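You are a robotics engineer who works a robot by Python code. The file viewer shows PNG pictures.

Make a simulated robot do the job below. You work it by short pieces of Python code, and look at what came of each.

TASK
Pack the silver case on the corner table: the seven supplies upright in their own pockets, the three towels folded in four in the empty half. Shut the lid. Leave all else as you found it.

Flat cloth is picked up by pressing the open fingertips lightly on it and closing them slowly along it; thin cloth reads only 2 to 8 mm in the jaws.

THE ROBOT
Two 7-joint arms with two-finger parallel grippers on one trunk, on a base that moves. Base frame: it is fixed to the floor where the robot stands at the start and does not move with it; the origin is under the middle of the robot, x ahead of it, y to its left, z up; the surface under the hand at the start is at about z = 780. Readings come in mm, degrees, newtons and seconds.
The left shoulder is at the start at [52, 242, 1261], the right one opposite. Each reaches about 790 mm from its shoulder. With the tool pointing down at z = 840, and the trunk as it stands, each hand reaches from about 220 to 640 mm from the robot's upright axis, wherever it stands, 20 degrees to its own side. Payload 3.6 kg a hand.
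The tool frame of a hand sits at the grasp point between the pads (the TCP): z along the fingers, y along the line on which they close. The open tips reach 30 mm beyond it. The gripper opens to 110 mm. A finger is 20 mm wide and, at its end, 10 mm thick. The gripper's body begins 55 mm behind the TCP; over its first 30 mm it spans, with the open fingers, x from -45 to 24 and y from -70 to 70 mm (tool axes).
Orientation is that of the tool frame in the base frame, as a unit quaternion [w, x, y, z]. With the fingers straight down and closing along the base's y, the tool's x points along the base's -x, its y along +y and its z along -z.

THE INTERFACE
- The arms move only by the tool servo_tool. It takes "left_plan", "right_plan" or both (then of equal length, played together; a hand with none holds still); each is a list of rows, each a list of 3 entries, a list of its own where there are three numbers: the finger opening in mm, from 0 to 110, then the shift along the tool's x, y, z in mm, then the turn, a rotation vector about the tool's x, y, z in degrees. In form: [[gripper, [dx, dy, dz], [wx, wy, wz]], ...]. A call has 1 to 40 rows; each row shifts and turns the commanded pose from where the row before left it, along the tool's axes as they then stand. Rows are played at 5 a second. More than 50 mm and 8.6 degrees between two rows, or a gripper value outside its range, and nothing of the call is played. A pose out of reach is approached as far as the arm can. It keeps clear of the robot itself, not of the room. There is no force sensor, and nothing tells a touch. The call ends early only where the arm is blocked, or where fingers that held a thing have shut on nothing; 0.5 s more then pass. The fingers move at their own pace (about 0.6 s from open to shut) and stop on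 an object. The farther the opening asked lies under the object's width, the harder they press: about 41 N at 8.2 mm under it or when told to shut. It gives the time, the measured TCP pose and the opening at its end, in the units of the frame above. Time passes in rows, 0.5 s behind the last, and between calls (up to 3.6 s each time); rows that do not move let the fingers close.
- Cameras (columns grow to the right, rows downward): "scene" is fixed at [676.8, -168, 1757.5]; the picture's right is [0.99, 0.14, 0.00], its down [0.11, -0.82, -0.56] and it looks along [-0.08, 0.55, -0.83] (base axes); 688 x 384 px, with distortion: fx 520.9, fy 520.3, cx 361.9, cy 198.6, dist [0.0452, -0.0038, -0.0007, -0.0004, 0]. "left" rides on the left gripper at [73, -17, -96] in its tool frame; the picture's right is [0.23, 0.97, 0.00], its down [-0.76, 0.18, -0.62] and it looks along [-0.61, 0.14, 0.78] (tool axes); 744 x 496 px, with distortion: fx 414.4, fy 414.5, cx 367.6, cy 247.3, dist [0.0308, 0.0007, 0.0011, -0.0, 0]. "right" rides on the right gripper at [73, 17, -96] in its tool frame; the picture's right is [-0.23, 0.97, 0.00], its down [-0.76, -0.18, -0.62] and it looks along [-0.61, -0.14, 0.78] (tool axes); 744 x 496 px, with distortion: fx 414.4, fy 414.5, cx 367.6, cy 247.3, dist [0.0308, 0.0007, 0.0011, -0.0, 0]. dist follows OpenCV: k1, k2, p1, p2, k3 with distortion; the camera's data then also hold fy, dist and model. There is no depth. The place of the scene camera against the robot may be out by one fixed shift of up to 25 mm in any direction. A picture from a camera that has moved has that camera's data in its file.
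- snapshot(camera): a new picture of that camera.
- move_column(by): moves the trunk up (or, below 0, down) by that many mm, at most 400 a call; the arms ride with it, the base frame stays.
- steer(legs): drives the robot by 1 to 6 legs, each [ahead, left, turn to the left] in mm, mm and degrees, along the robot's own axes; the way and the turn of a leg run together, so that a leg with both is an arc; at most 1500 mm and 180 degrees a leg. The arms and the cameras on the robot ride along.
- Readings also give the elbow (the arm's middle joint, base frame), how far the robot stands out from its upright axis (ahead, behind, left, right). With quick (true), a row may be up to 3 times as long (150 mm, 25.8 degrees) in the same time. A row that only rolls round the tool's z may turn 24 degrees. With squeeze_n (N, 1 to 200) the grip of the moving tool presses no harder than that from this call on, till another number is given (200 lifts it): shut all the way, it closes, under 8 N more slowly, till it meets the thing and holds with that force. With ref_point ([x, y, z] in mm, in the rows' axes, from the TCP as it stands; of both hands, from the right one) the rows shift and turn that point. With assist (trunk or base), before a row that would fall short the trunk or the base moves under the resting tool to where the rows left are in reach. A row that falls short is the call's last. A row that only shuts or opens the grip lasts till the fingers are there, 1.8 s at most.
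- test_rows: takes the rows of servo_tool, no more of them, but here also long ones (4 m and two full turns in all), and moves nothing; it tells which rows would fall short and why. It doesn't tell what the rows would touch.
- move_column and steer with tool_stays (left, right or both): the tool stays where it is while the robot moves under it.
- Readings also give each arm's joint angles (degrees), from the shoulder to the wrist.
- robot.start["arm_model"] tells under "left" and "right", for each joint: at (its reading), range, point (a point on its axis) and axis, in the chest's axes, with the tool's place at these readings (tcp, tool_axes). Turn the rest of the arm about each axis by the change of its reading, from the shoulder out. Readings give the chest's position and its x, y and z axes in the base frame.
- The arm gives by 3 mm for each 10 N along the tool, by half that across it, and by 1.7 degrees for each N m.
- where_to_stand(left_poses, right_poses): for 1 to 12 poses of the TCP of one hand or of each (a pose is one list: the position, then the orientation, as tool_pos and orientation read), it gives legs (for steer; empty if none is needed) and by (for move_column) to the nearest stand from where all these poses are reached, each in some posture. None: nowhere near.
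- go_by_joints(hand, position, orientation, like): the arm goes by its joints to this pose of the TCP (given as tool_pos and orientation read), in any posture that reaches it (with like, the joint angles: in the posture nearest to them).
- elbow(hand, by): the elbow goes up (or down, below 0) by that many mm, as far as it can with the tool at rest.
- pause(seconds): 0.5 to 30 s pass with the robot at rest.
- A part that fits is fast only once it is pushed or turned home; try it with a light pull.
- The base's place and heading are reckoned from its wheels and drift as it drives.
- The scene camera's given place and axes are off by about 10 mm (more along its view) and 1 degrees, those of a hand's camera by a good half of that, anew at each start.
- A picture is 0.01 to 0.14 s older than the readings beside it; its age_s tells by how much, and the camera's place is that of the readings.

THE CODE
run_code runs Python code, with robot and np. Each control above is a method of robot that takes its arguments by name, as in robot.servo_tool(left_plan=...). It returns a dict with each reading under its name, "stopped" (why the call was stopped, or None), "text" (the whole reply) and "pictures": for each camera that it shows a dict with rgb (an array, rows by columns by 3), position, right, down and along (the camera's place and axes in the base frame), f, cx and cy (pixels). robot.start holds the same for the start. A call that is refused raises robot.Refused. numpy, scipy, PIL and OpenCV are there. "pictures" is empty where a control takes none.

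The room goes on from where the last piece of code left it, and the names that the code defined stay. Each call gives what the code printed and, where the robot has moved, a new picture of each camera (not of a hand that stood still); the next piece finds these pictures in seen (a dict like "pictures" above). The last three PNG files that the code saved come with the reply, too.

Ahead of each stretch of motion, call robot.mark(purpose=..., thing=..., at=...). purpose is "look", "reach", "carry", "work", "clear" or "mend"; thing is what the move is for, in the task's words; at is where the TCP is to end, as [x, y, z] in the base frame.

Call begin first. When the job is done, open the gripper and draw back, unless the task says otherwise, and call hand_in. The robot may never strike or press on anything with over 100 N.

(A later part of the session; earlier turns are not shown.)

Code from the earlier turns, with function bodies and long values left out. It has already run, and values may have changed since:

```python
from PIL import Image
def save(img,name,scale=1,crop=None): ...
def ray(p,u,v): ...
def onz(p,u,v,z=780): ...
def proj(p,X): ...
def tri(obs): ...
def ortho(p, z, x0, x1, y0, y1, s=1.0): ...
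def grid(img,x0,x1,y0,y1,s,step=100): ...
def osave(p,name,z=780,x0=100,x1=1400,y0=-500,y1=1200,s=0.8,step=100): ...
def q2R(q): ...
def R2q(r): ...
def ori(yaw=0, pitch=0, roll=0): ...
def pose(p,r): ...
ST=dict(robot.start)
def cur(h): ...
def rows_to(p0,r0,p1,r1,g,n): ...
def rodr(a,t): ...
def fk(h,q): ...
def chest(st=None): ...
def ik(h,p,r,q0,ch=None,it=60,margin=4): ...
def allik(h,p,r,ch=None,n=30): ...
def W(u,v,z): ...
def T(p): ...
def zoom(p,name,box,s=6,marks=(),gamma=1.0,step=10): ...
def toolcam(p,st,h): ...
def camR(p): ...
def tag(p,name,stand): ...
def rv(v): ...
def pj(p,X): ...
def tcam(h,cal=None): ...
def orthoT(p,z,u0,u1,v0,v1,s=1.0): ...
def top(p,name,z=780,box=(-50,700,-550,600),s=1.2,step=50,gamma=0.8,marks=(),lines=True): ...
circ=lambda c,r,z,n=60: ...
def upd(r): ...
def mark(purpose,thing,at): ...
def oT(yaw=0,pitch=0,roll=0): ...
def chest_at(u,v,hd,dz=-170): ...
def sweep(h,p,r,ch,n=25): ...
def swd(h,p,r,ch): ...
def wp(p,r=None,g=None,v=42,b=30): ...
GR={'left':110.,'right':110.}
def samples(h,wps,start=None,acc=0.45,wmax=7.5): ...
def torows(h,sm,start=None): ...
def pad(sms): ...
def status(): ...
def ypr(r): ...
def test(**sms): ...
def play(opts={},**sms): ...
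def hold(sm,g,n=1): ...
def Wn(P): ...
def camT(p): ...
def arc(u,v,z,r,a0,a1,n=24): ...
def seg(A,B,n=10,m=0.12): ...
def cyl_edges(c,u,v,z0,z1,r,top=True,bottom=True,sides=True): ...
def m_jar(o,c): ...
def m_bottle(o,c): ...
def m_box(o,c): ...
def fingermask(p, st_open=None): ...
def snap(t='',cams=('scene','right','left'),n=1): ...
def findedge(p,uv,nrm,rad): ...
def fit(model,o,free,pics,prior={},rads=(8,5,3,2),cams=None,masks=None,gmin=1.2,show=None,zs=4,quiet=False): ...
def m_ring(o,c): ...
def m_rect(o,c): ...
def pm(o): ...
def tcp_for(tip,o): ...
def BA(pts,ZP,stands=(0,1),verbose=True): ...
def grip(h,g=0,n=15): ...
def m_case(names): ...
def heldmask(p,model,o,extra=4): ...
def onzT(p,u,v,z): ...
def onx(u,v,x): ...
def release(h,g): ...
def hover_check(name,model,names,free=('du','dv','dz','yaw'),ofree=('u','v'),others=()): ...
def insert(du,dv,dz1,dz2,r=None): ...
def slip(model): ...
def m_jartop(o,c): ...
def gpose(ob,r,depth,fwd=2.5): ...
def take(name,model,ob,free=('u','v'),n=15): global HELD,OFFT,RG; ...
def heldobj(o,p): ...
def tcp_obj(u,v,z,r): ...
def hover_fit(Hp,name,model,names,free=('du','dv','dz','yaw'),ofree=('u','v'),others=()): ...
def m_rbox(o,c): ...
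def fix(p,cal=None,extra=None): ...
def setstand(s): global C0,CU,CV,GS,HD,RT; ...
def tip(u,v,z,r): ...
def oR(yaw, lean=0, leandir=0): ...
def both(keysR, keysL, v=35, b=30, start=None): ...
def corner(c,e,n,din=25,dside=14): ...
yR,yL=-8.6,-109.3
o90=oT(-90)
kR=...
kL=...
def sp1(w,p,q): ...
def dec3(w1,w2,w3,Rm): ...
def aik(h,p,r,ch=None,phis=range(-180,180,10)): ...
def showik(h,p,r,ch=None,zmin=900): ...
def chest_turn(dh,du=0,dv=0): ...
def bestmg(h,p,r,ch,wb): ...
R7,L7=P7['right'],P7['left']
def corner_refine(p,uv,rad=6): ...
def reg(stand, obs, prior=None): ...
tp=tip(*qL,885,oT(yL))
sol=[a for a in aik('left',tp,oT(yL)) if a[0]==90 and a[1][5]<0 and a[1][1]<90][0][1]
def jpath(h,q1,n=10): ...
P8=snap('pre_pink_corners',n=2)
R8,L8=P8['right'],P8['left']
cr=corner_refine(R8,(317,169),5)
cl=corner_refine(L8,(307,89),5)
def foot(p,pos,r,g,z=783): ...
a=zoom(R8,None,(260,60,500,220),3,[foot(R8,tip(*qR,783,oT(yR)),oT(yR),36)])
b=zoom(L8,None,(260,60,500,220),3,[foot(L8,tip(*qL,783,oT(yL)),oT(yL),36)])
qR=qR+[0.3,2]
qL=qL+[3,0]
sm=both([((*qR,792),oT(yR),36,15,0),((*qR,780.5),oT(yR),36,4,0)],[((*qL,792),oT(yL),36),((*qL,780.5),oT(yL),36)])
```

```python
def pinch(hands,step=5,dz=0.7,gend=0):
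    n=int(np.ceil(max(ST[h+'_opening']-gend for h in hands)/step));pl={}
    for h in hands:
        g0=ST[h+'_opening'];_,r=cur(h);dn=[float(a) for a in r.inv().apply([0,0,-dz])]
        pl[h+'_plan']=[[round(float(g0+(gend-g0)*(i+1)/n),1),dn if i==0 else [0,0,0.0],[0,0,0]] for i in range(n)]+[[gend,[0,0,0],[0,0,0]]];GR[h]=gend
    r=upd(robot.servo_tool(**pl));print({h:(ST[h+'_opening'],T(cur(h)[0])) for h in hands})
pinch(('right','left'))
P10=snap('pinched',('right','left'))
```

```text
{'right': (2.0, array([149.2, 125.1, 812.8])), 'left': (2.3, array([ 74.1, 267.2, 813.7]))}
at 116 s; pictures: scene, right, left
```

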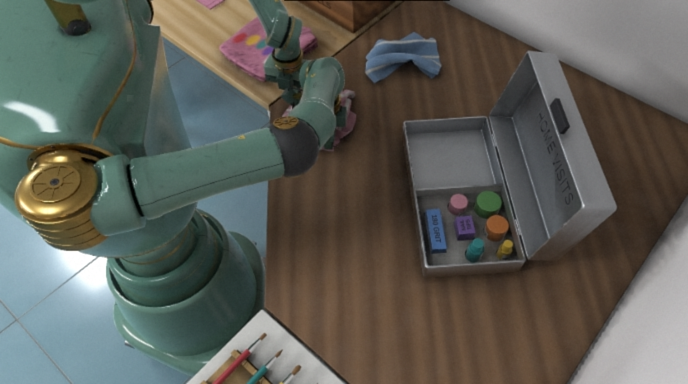

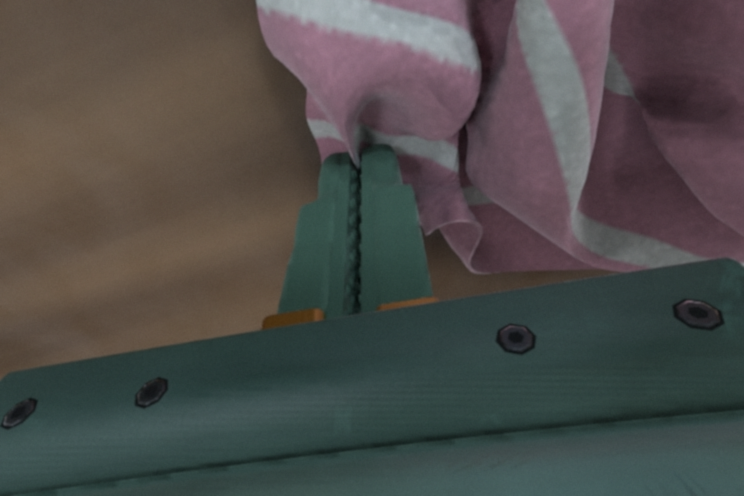

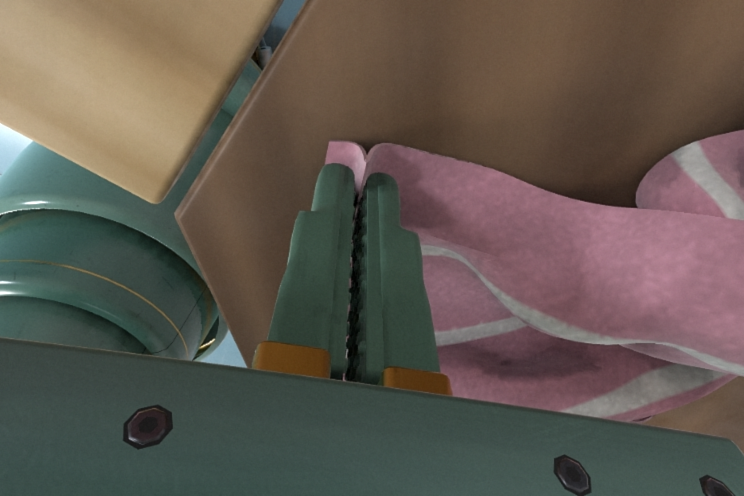

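```python
V0=0;HW=119
kR=[((qR[0],qR[1]-8,870),oT(yR-12),0,25,40),((200,V0-HW+25,1010),oT(-75),0,35,40),((265,V0-HW,1048),o90,0,30)]
kL=[((qL[0]+8,qL[1]-5,870),oT(yL+3),0),((170,V0+HW+25,1010),oT(-95),0),((265,V0+HW,1048),o90,0)]
sm=both(kR,kL);print([round(np.linalg.norm(a[0]-b[0])) for a,b in zip(sm['right'],sm['left'])])
r=test(**sm)
if 'every row' in r['text']:
    mark('work','the pink towel',tip(*kR[-1][0],o90));play(**sm);status();P11=snap('hang',n=2)
```

```text
[161, 161, 160, 161, 164, 173, 183, 193, 204, 215, 226, 236, 238, 239, 238, 238, 238]
17 rows; test: every row is in reach
right 17 rows; err [ 2.1  1.8 -2. ] 0.47 open 2.0
left 17 rows; err [ 1.4 -0.5 -3.6] 0.61 open 2.3
right [ 267.1 -117.2 1076. ] yaw/pitch/roll [-89.6   0.3  -0.4] open 2.0 q [ 125.   24. -106.   81. -101.  108.  -69.] elb [  84. -340. 1264.]
left [ 266.4  118.5 1074.4] yaw/pitch/roll [-89.9   0.4  -0.4] open 2.3 q [ 113.   22.  -88.   78.  143. -123.    7.] elb [  80.  335. 1215.]
chest [-219.7   -9.4 1150.6] t 120.2
at 121 s; pictures: scene, right, left
```

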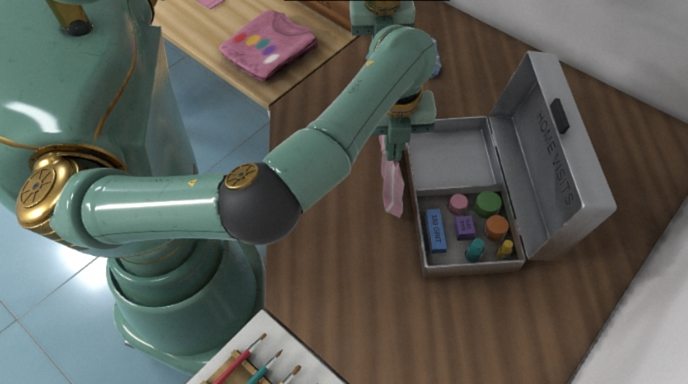

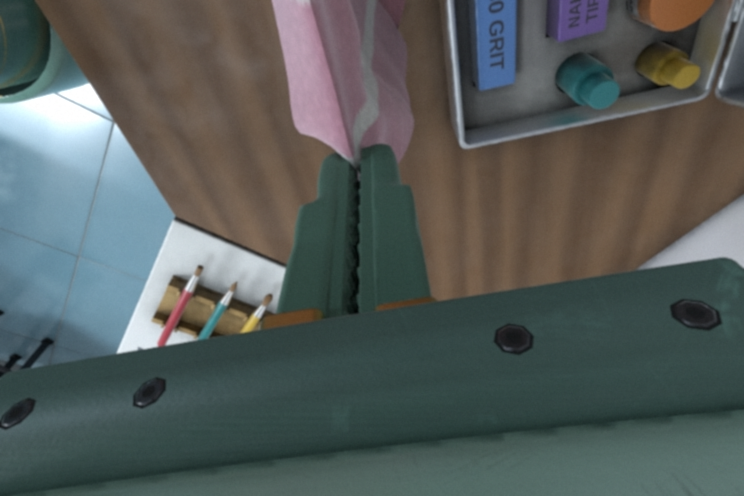

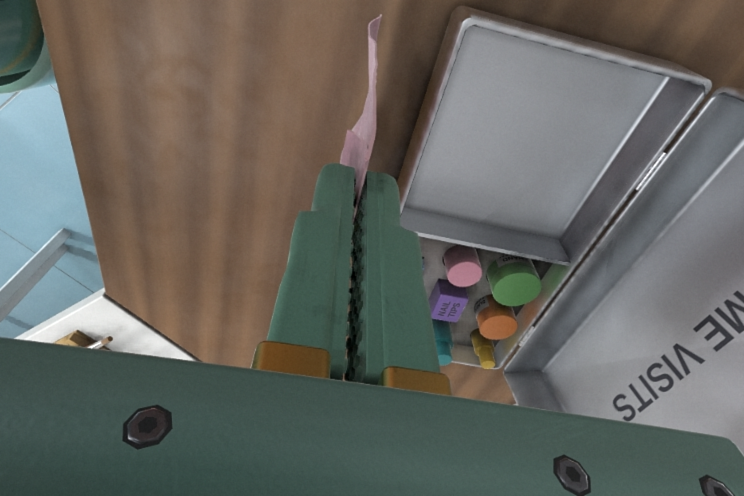

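```python
def onv(p,u,v,vv):
    c=camT(p);o_,d=ray(c,u,v);return o_+d*(vv-o_[1])/d[1]
zoom(P11['scene'],'a.png',(360,110,440,230),7,gamma=0.7)
for vv in(-130,-140):print(onv(P11['scene'],399,217,vv),onv(P11['left'],381,15,-vv))
```

```text
[ 283.6 -130.   861.9] [274.7 130.  782.1]
[ 281.4 -140.   879.1] [271.2 140.  846.7]
at 121 s; pictures: a.png
```

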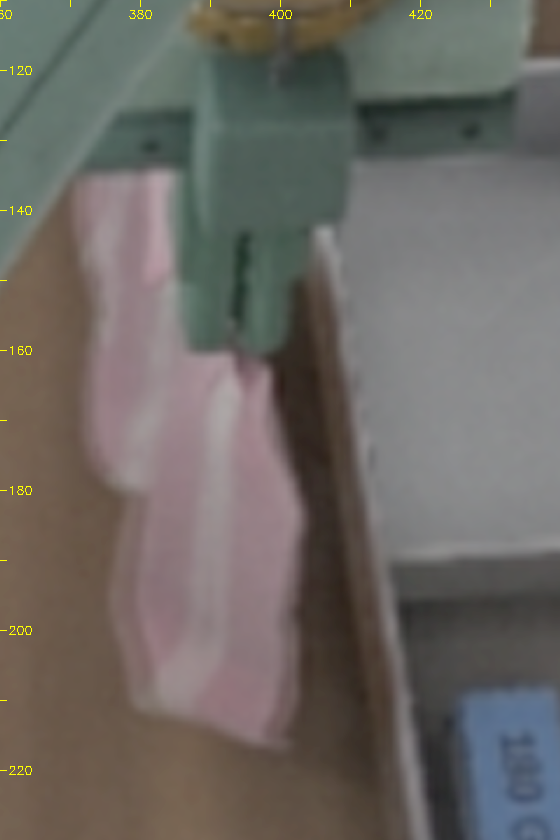

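```python
HW=121.5
def sym(keys,hw=None,v0=None,oR_=None,oL_=None):
    hw=hw or HW;v0=V0 if v0 is None else v0
    return both([((k[0],v0-hw,k[1]),oR_ or o90,0,*k[2:]) for k in keys],[((k[0],v0+hw,k[1]),oL_ or o90,0) for k in keys])
sm=sym([(300,1025,25,15),(270,990,25,15),(62,828,25)])
r=test(**sm)
if 'every row' in r['text']:
    mark('work','the pink towel',tip(62,-HW,828,o90));play(**sm);status();P12=snap('laid',n=2)
    a=[top(P12[k],None,z=783,box=(0,340,-200,200),s=1.6,step=20,lines=False) for k in('scene','left')];Image.fromarray(np.hstack(a)).save('a.png')
```

```text
16 rows; test: every row is in reach
right 16 rows; err [0.8 0.5 0.1] 0.2 open 2.0
left 16 rows; err [ 1.6 -0.6  0.3] 0.16 open 2.3
right [  62.8 -121.   858.1] yaw/pitch/roll [-89.5   0.    0.2] open 2.0 q [ 102.   34. -113.  131. -130.   86.  -14.] elb [  86. -394. 1141.]
left [ 63.6 120.9 858.3] yaw/pitch/roll [-89.5  -0.1   0.1] open 2.3 q [  89.   37.  -99.  129.  104. -100.   34.] elb [  46.  407. 1090.]
chest [-219.8   -9.3 1150.6] t 126.1
at 126 s; pictures: scene, right, left, a.png
```

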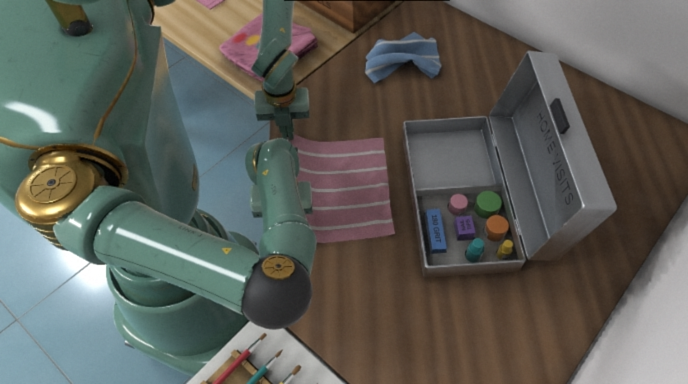

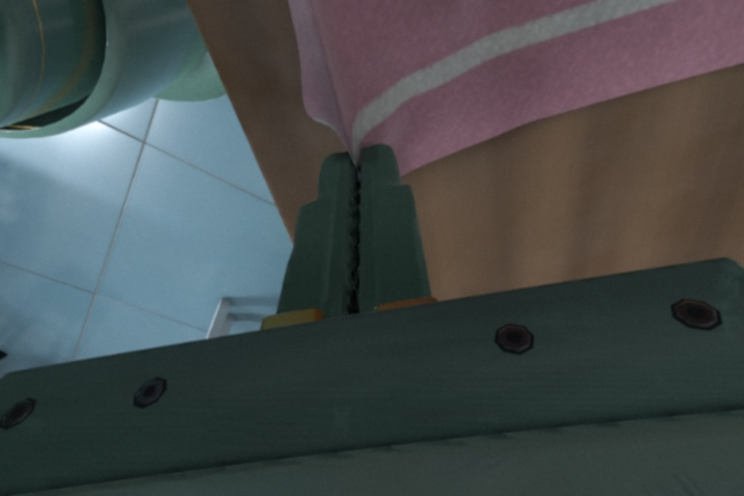

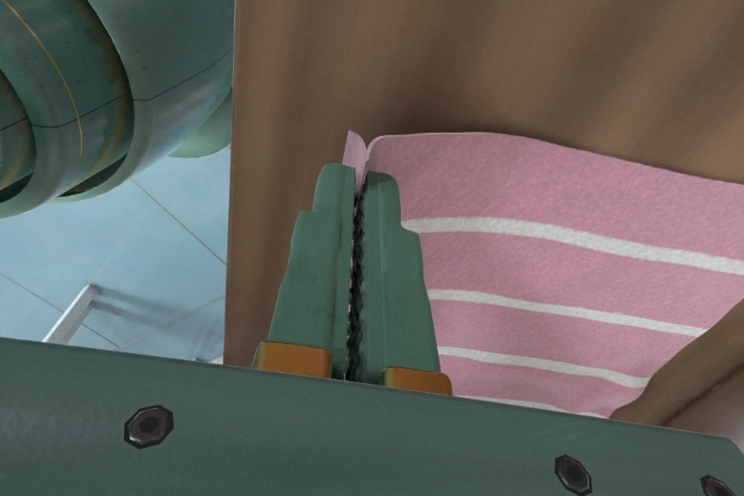

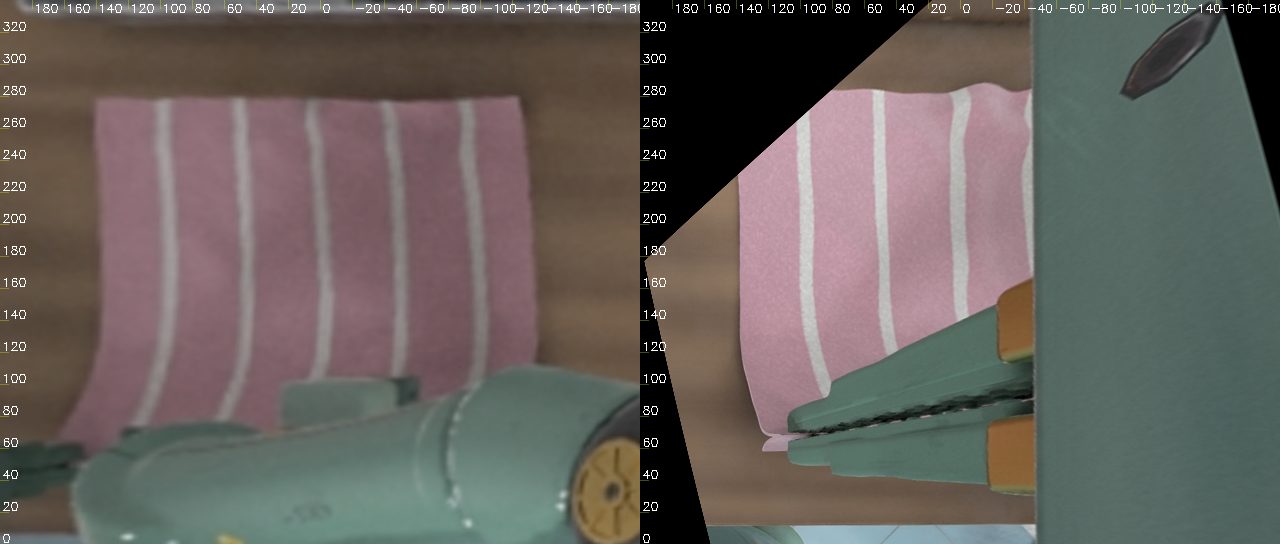

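```python
sm=sym([(145,862,25,45),(228,806,20,8),(237,792,10)],v0=6,hw=120.5)
r=test(**sm)
if 'every row' in r['text']:
    mark('work','the pink towel',tip(237,-HW,792,o90));play(**sm);status();P13=snap('folded',n=2)
    a=[top(P13[k],None,z=785,box=(0,340,-200,200),s=1.6,step=20,lines=False) for k in('scene','left')];Image.fromarray(np.hstack(a)).save('a.png')
```

```text
12 rows; test: every row is in reach
right 12 rows; err [-0.6 -0.2 -0.1] 0.16 open 2.0
left 12 rows; err [-0.3 -0.   0. ] 0.26 open 2.3
right [ 236.4 -114.7  821.9] yaw/pitch/roll [-89.5  -0.1   0.1] open 2.0 q [  98.   25. -111.   89. -116.   80.  -46.] elb [ 104. -349. 1122.]
left [236.7 126.5 822. ] yaw/pitch/roll [-89.5   0.1  -0.2] open 2.3 q [ 85.  26. -92.  86. 106. -96.  -1.] elb [  68.  356. 1067.]
chest [-219.7   -9.4 1150.6] t 128.9
at 129 s; pictures: scene, right, left, a.png
```

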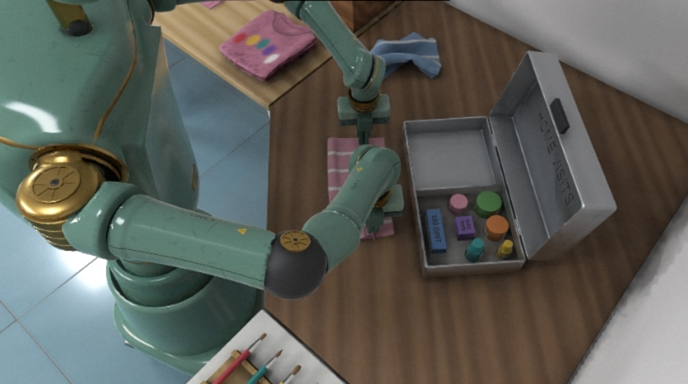

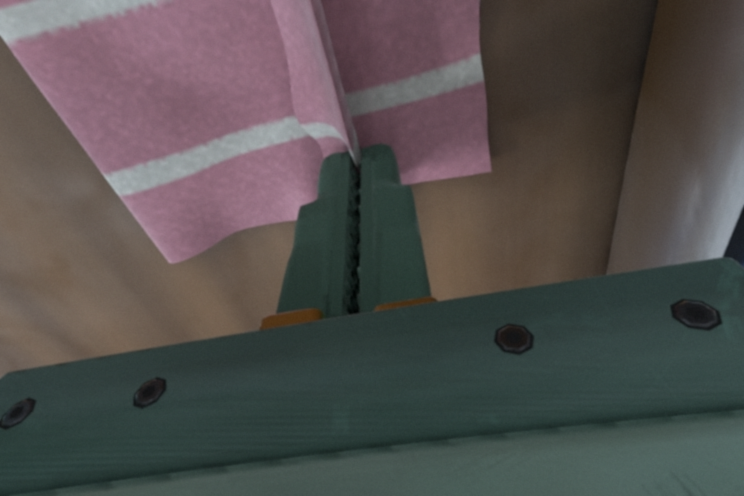

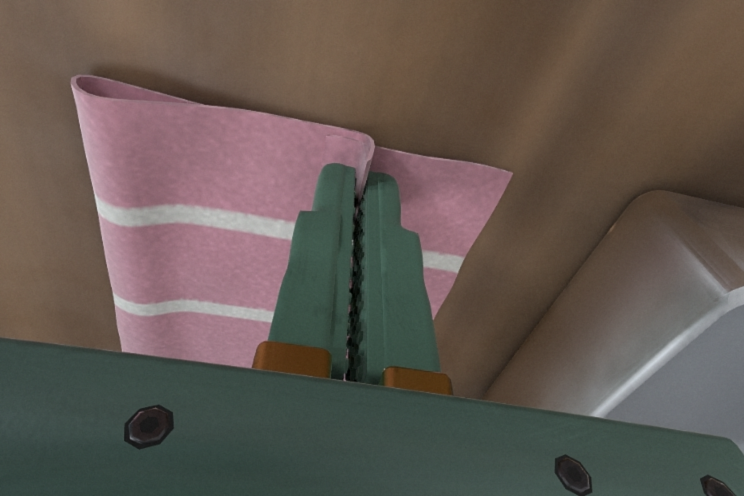

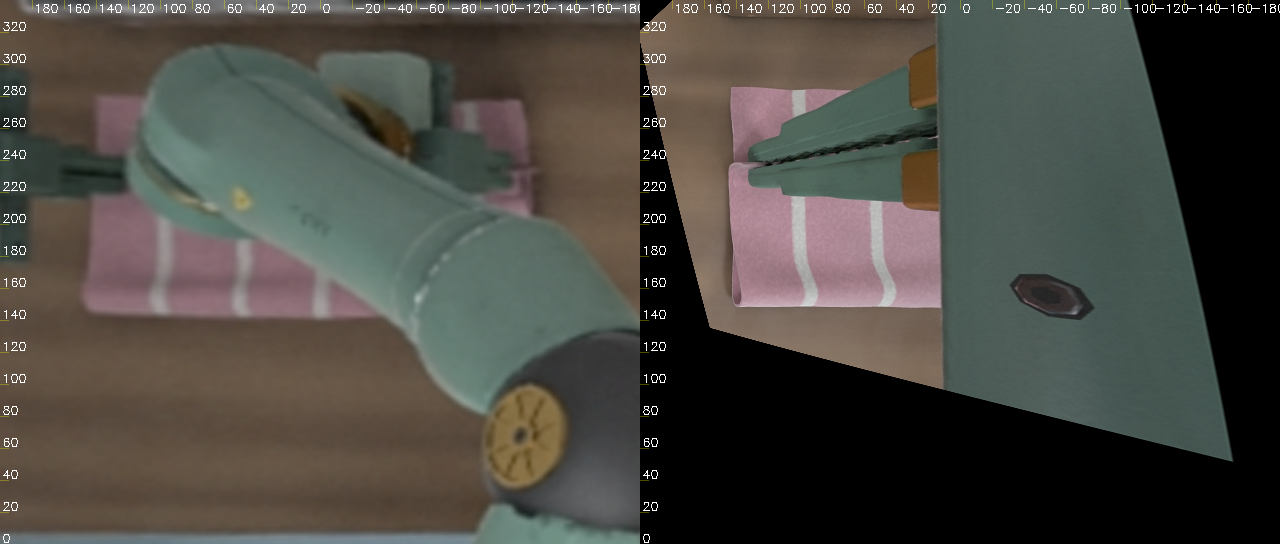

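```python
print(onzT(P13['right'],490,172,783),onzT(P13['left'],513,172,783))
pr,pl=T(cur('right')[0]),T(cur('left')[0])
sm=both([((pr[0]+14,pr[1],792),o90,26,4)],[((pl[0]+14,pl[1],792),o90,26)])
play(**sm);P14=snap('opened',('right','left'))
```

```text
[ 280.9 -128.8  783. ] [286.8 142.6 783. ]
right 4 rows; err [-0.  -1.4 -1.3] 0.12 open 26.1
left 4 rows; err [-0.7  3.  -1.2] 0.2 open 26.1
at 130 s; pictures: scene, right, left
```

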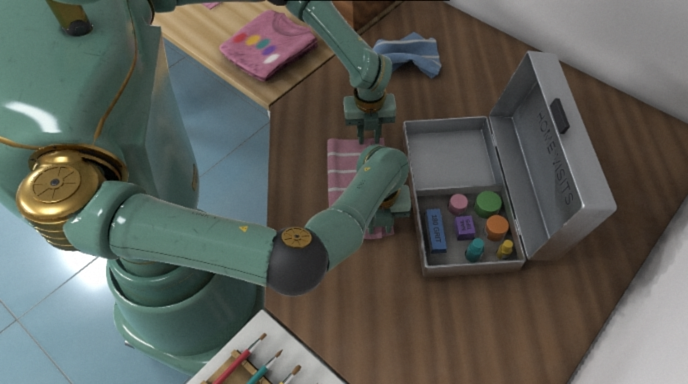

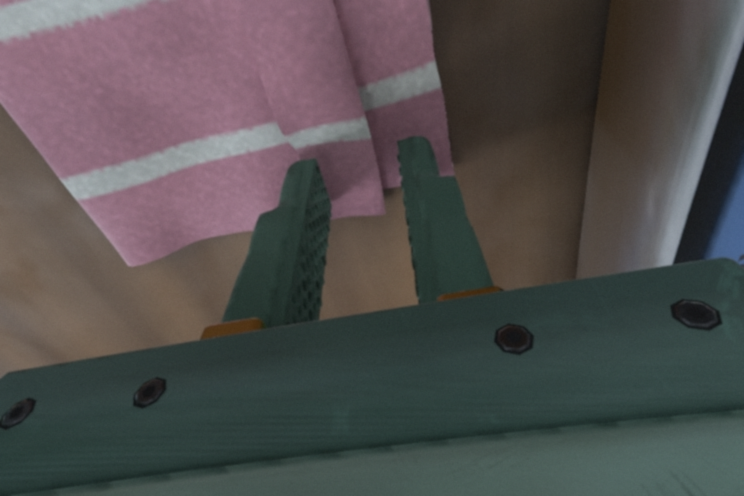

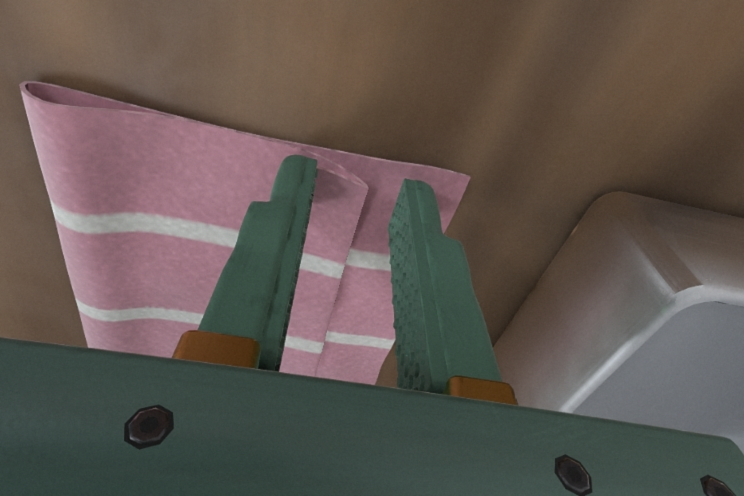

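```python
P14=snap('opened',n=4)
zoom(P14['left'],'a.png',(220,110,490,390),4.5);zoom(P14['right'],'b.png',(200,0,480,260),4.5,gamma=0.7)
top(P14['scene'],'c.png',z=785,box=(120,320,-160,180),s=3.5,step=20,lines=False)
for uv in((384,213),(295,148),(262,70),(335,5),(372,140)):print(uv,onzT(P14['right'],*uv,786))
for uv in((367,186),(302,146),(325,330)):print(uv,onzT(P14['left'],*uv,787))
status()
```

```text
(384, 213) [ 253.6 -136.3  786. ]
(295, 148) [ 229.  -103.4  786. ]
(262, 70) [227.5 -77.2 786. ]
(335, 5) [253.6 -65.5 786. ]
(372, 140) [ 255.3 -106.3  786. ]
(367, 186) [252.6 131.4 787. ]
(302, 146) [229.4 140.4 787. ]
(325, 330) [251.5  56.9 787. ]
right [ 250.4 -116.2  820.7] yaw/pitch/roll [-89.7  -0.1  -0.1] open 26.1 q [  97.   24. -110.   85. -114.   80.  -50.] elb [ 106. -343. 1120.]
left [250.  129.5 820.8] yaw/pitch/roll [-89.5  -0.2   0. ] open 26.1 q [ 85.  25. -91.  83. 106. -97.  -4.] elb [  70.  350. 1066.]
chest [-219.6   -9.3 1150.6] t 130.1
at 130 s; pictures: a.png, b.png, c.png
```

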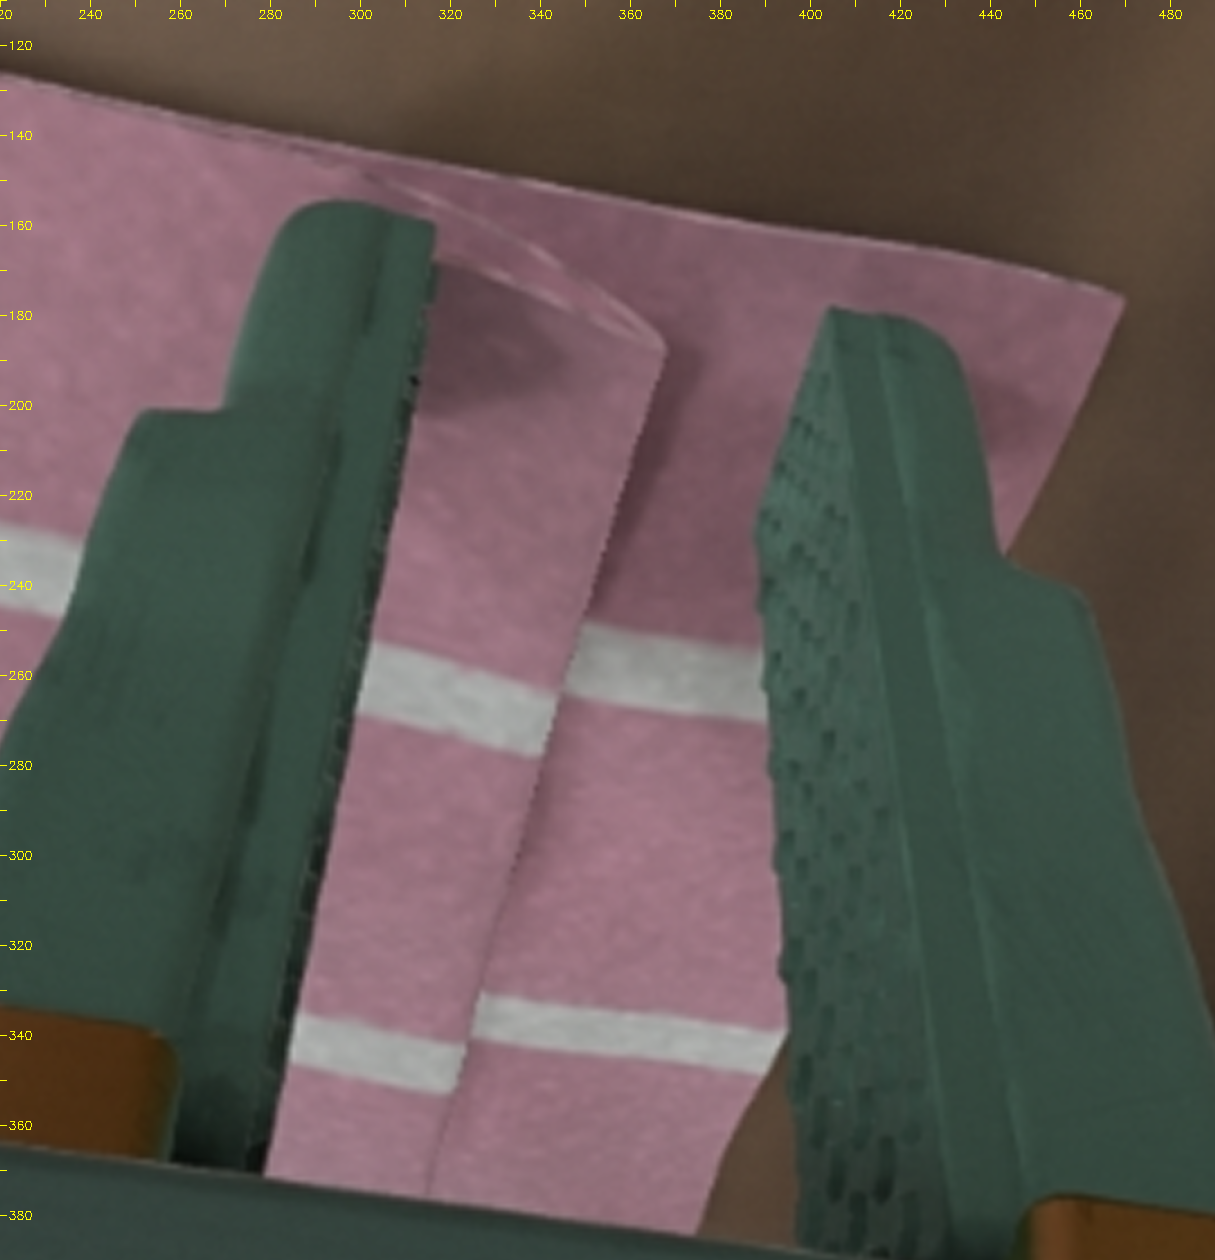

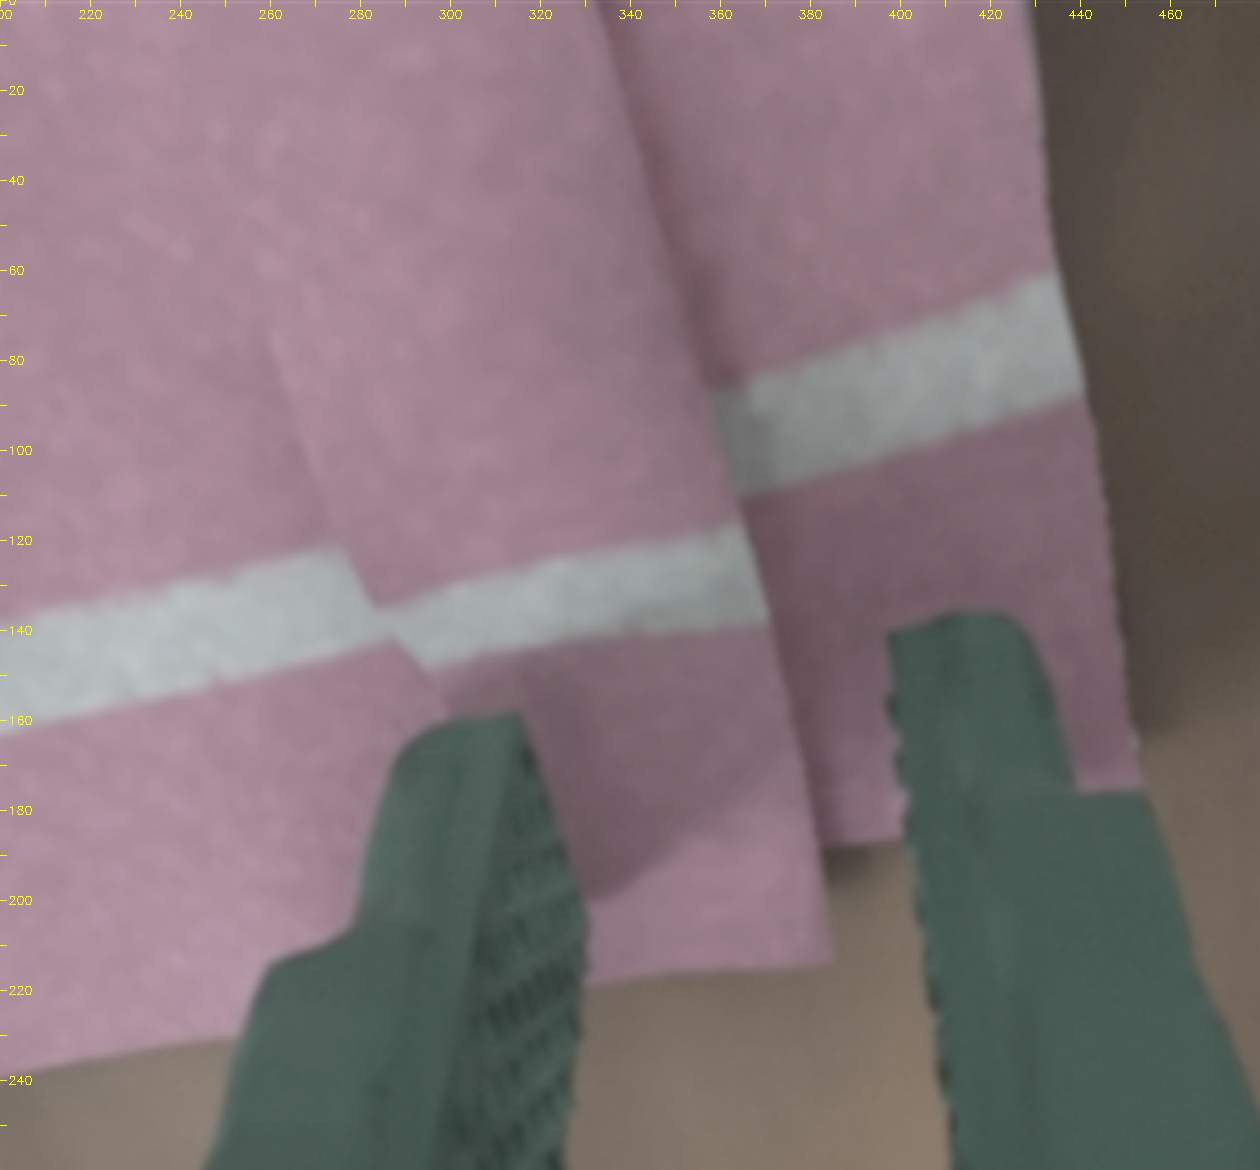

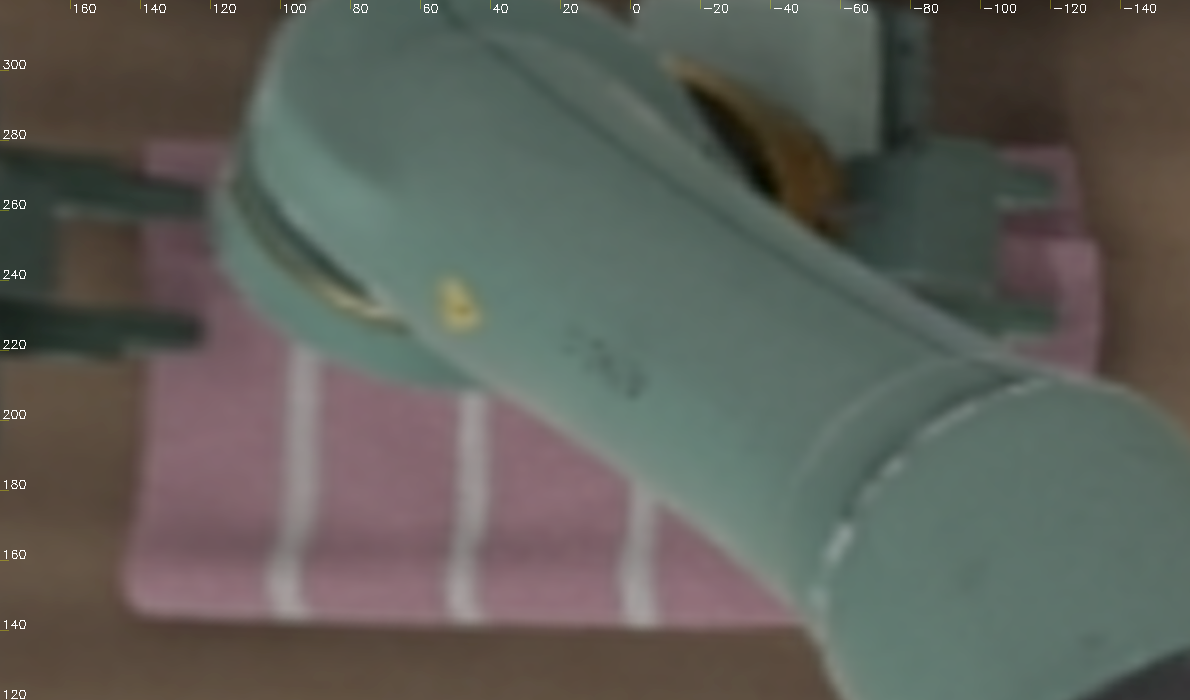

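```python
pr,pl=T(cur('right')[0]),T(cur('left')[0])
mark('clear','the pink towel',W(pr[0]+8,pr[1],900))
sm=both([((pr[0]+8,pr[1],870),o90,36,22)],[((pl[0]+8,pl[1],870),o90,36)])
play(**sm);P15=snap('lifted',n=2)
```

```text
right 6 rows; err [-0.   0.7  0.5] 0.34 open 36.7
left 6 rows; err [ 0.2 -0.3  0.2] 0.16 open 36.3
at 132 s; pictures: scene, right, left
```

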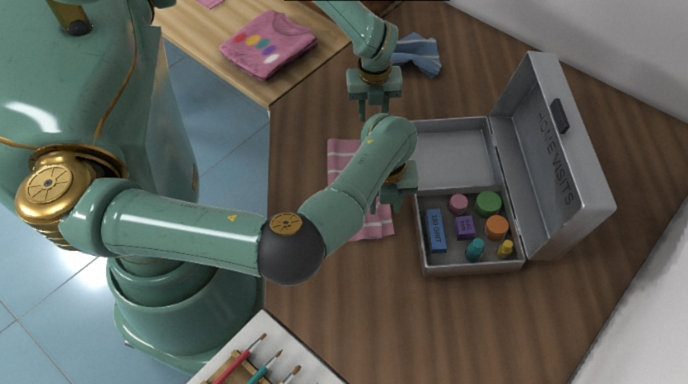

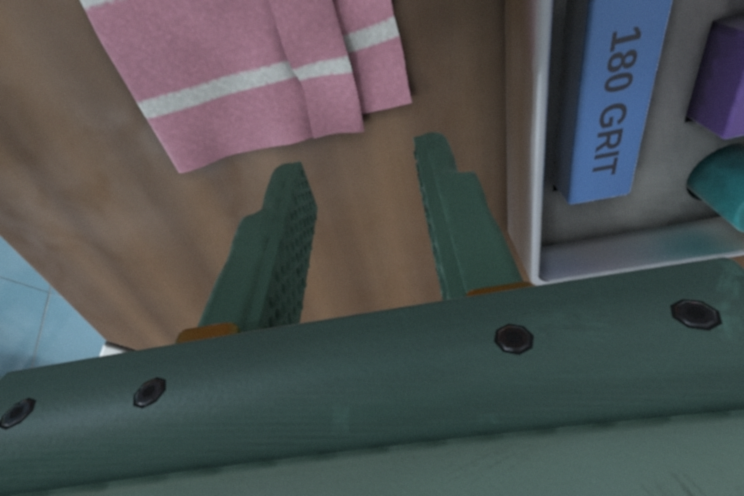

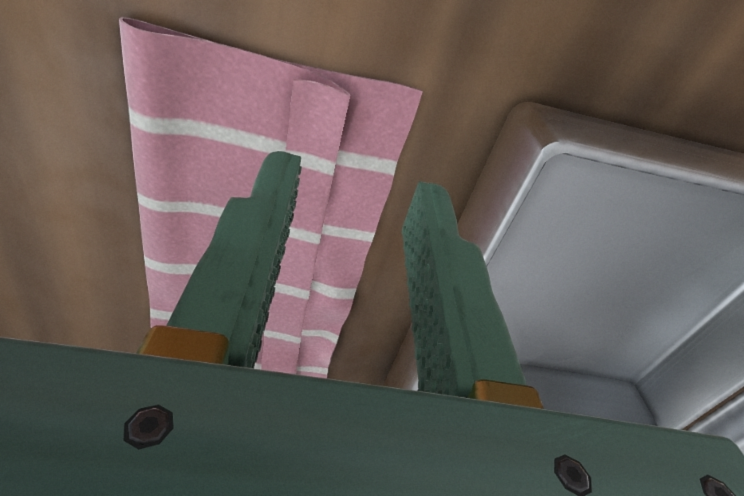

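```python
for uv in((312,137),(295,75),(272,5),(363,131),(352,60),(411,102),(178,173)):print(uv,onzT(P15['right'],*uv,787))
for uv in((293,82),(287,145),(349,93),(335,165),(422,91),(121,18)):print(uv,onzT(P15['left'],*uv,787))
print(T(tri([(fix(P15['right']),363,131),(fix(P14['right']),384,213)])[0]),T(tri([(fix(P15['left']),349,93),(fix(P14['left']),367.5,187)])[0]),T(tri([(fix(P15['left']),422,91),(fix(P14['left']),470,176)])[0]),T(tri([(fix(P15['right']),411,102),(fix(P13['right']),490,172)])[0]))
zoom(P15['left'],'a.png',(260,50,440,200),6)
```

```text
(312, 137) [ 225.8 -132.9  787. ]
(295, 75) [ 227.3 -100.6  787. ]
(272, 5) [227.  -70.5 787. ]
(363, 131) [ 253.3 -135.5  787. ]
(352, 60) [256.1 -99.9 787. ]
(411, 102) [ 280.6 -125.8  787. ]
(178, 173) [ 145.4 -137.4  787. ]
(293, 82) [224.6 132.8 787. ]
(287, 145) [225.5 100.8 787. ]
(349, 93) [251.2 134.1 787. ]
(335, 165) [251.7  95.5 787. ]
(422, 91) [284.7 143.2 787. ]
(121, 18) [150.6 141.  787. ]
[ 253.6 -135.3  787.5] [250.9 138.5 800.5] [284.6 143.1 787. ] [ 280.3 -125.9  787.3]
at 132 s; pictures: a.png
```

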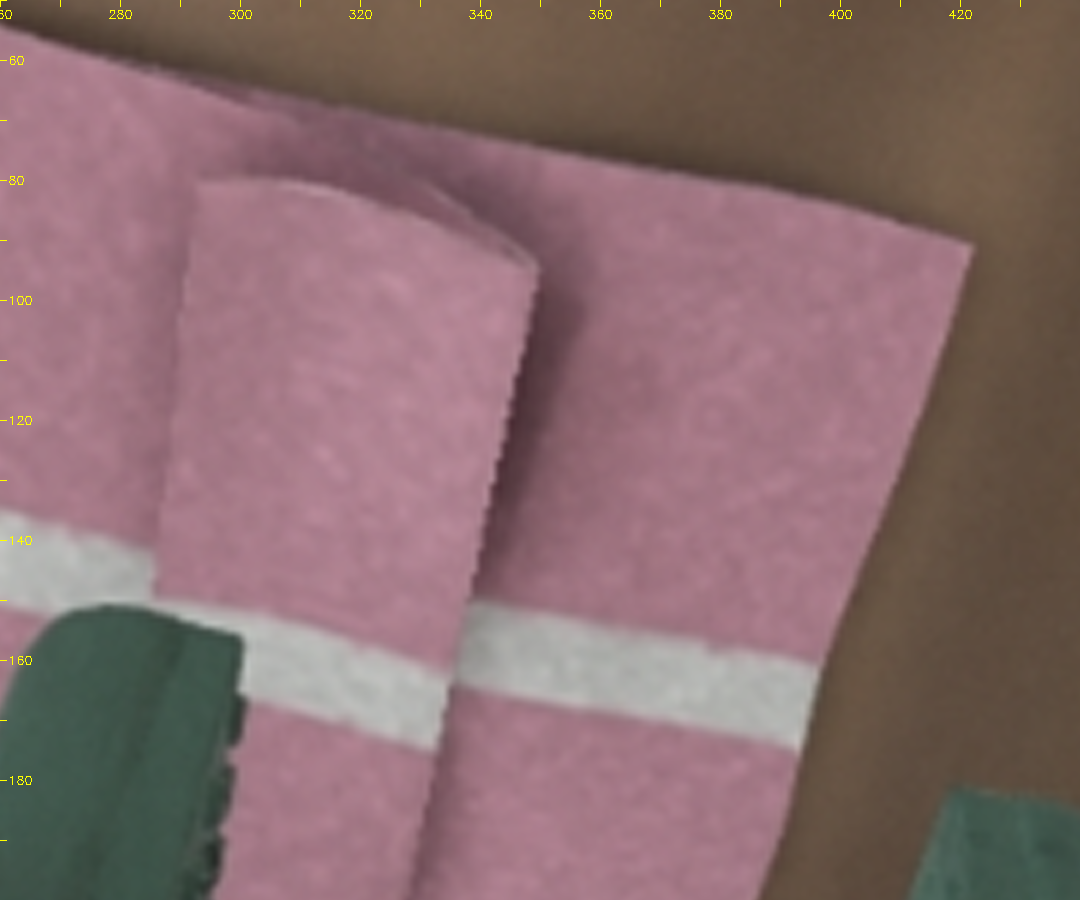

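```python
o0=oT(0)
sm=both([((207,-100,815),o0,30,35,10),((207,-100,795),o0,30,12,0),((207,-100,785),o0,30,4)],[((207,105,815),o0,30),((207,105,795),o0,30),((207,105,785.5),o0,30)])
r=test(**sm)
if 'every row' in r['text']:
    mark('mend','the pink towel',W(207,-100,816));play(**sm);status();P16=snap('behind_hem',n=2)
```

```text
19 rows; test: every row is in reach
right 19 rows; err [-0.6  0.8 -0.6] 0.55 open 27.7
left 19 rows; err [-0.1  0.1  0.2] 0.41 open 30.4
right [206.4 -99.2 814.4] yaw/pitch/roll [-0.5 -0.2 -0.1] open 27.7 q [ 102.   22. -119.   95. -111.   73. -126.] elb [ 108. -335. 1141.]
left [206.9 105.1 815.7] yaw/pitch/roll [-0.2  0.3  0.2] open 30.4 q [  92.   25. -105.   93.  106.  -86.   93.] elb [  78.  347. 1098.]
chest [-219.8   -9.4 1150.6] t 136.6
at 137 s; pictures: scene, right, left
```

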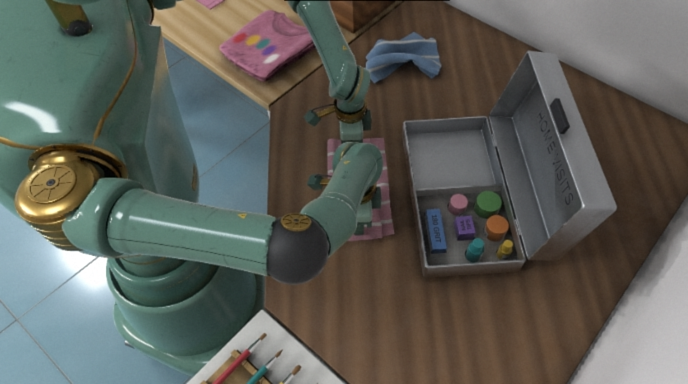

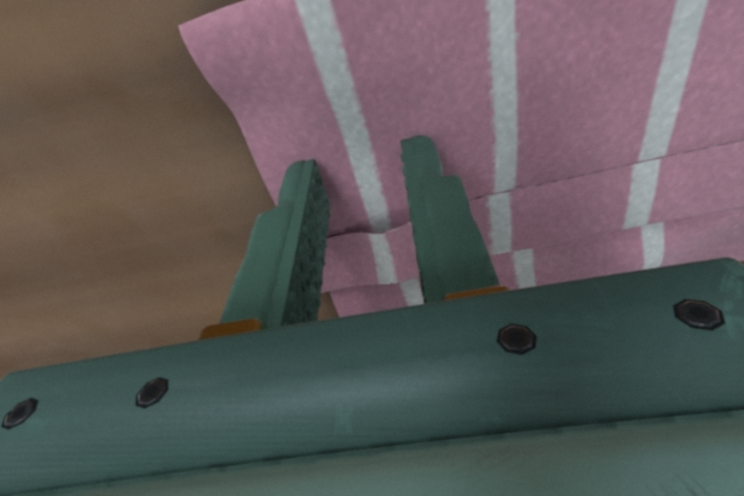

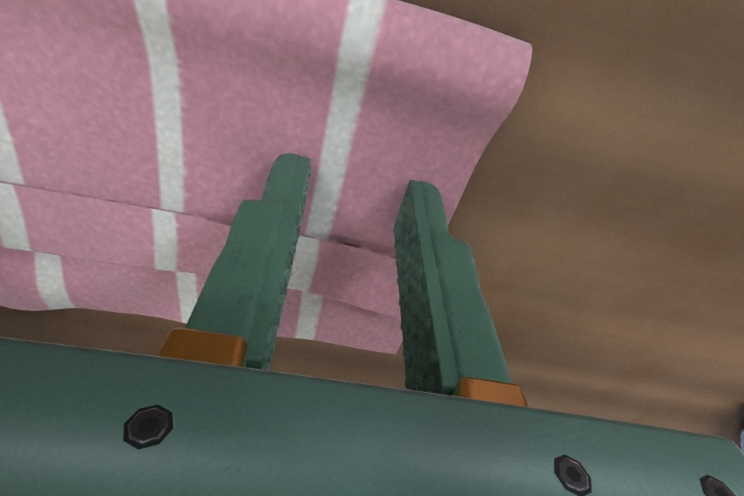

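```python
pr,pl=T(cur('right')[0]),T(cur('left')[0])
K=[(223,0.3,4,0),(229,7,4,3),(235,13,4)]
sm=both([((k[0],pr[1],pr[2]-30+k[1]),o0,GR['right'],*k[2:]) for k in K],[((k[0],pl[1],pl[2]-30+k[1]),o0,GR['left']) for k in K])
play(**sm);P17=snap('hem_push',n=2)
```

```text
right 9 rows; err [0.2 0.2 0.8] 0.19 open 30.4
left 9 rows; err [ 0.1 -0.3 -0.6] 0.26 open 30.4
at 139 s; pictures: scene, right, left
```

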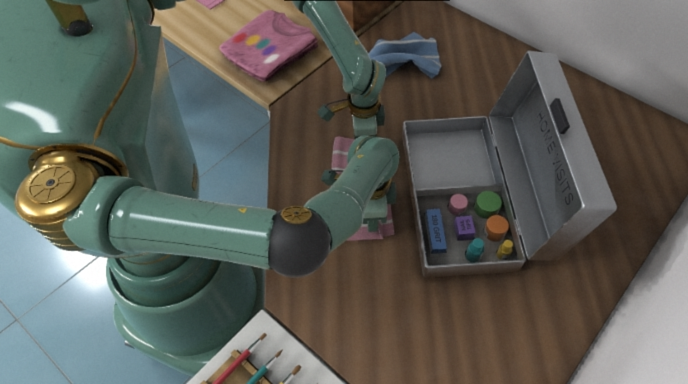

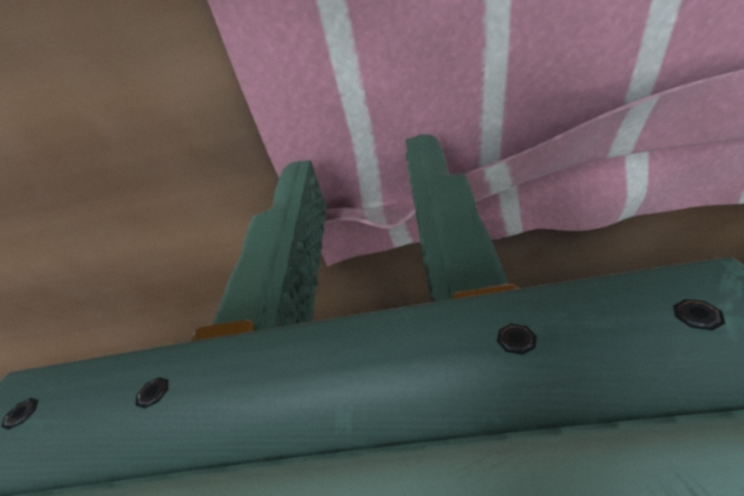

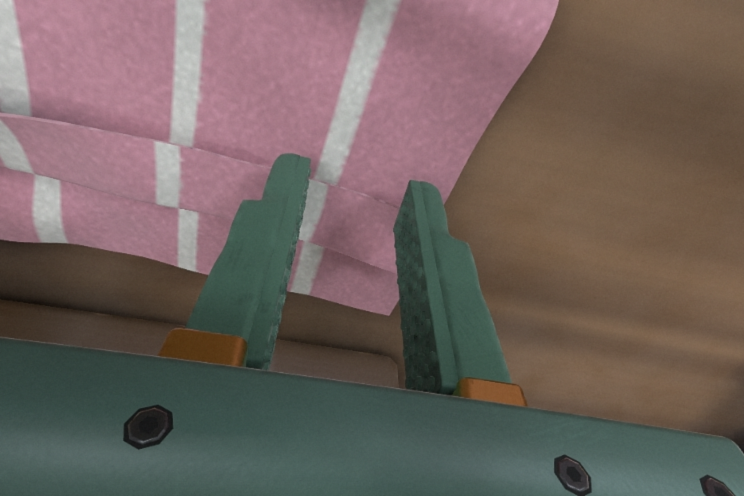

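```python
pr,pl=T(cur('right')[0]),T(cur('left')[0])
sm=both([((250,pr[1],800),o0,30,5,5),((266,pr[1],796),o0,30,5,5),((282,pr[1],790),o0,30,5)],[((228,pl[1]-5,802),o0,30),((213,pl[1]-15,802),o0,30),((210,pl[1]-20,796),o0,30)])
play(**sm);P18=snap('hem_push2',n=2)
```

```text
right 11 rows; err [ 0.2 -0.3  0. ] 0.52 open 30.4
left 11 rows; err [-0.   0.4  0. ] 0.39 open 30.4
at 142 s; pictures: scene, right, left
```

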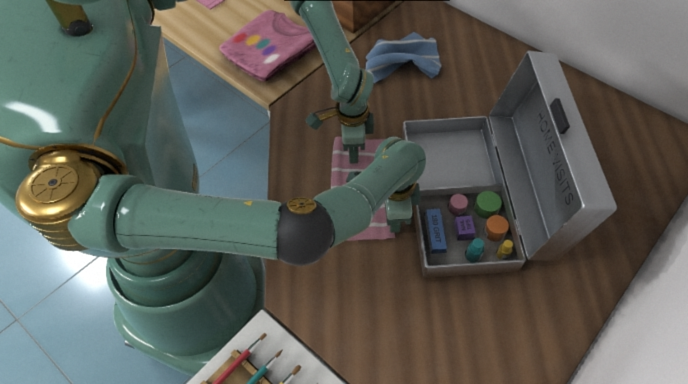

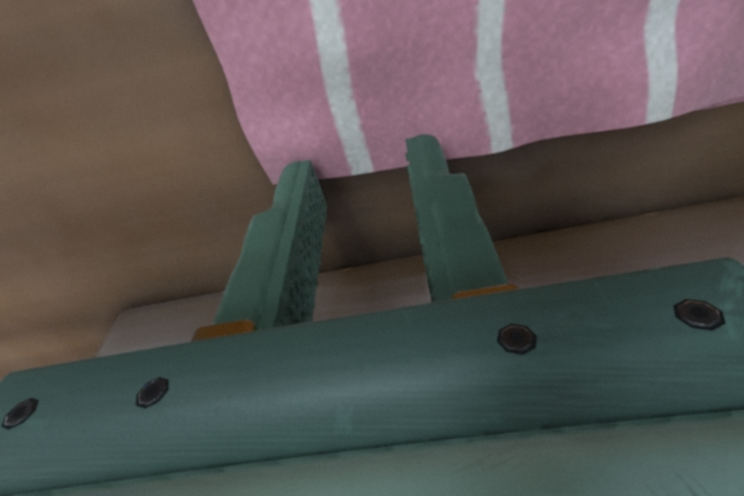

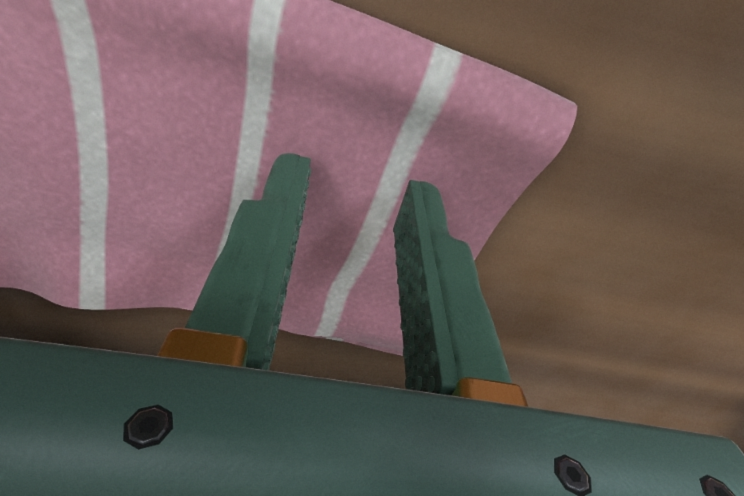

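```python
a=[top(P18[k],None,z=786,box=(120,330,-170,180),s=2.2,step=20,lines=False) for k in('scene','left','right')]
Image.fromarray(np.vstack([np.hstack(a[:2]),np.hstack([a[2],a[2]*0])])).save('a.png')
```

```text
at 142 s; pictures: a.png
```

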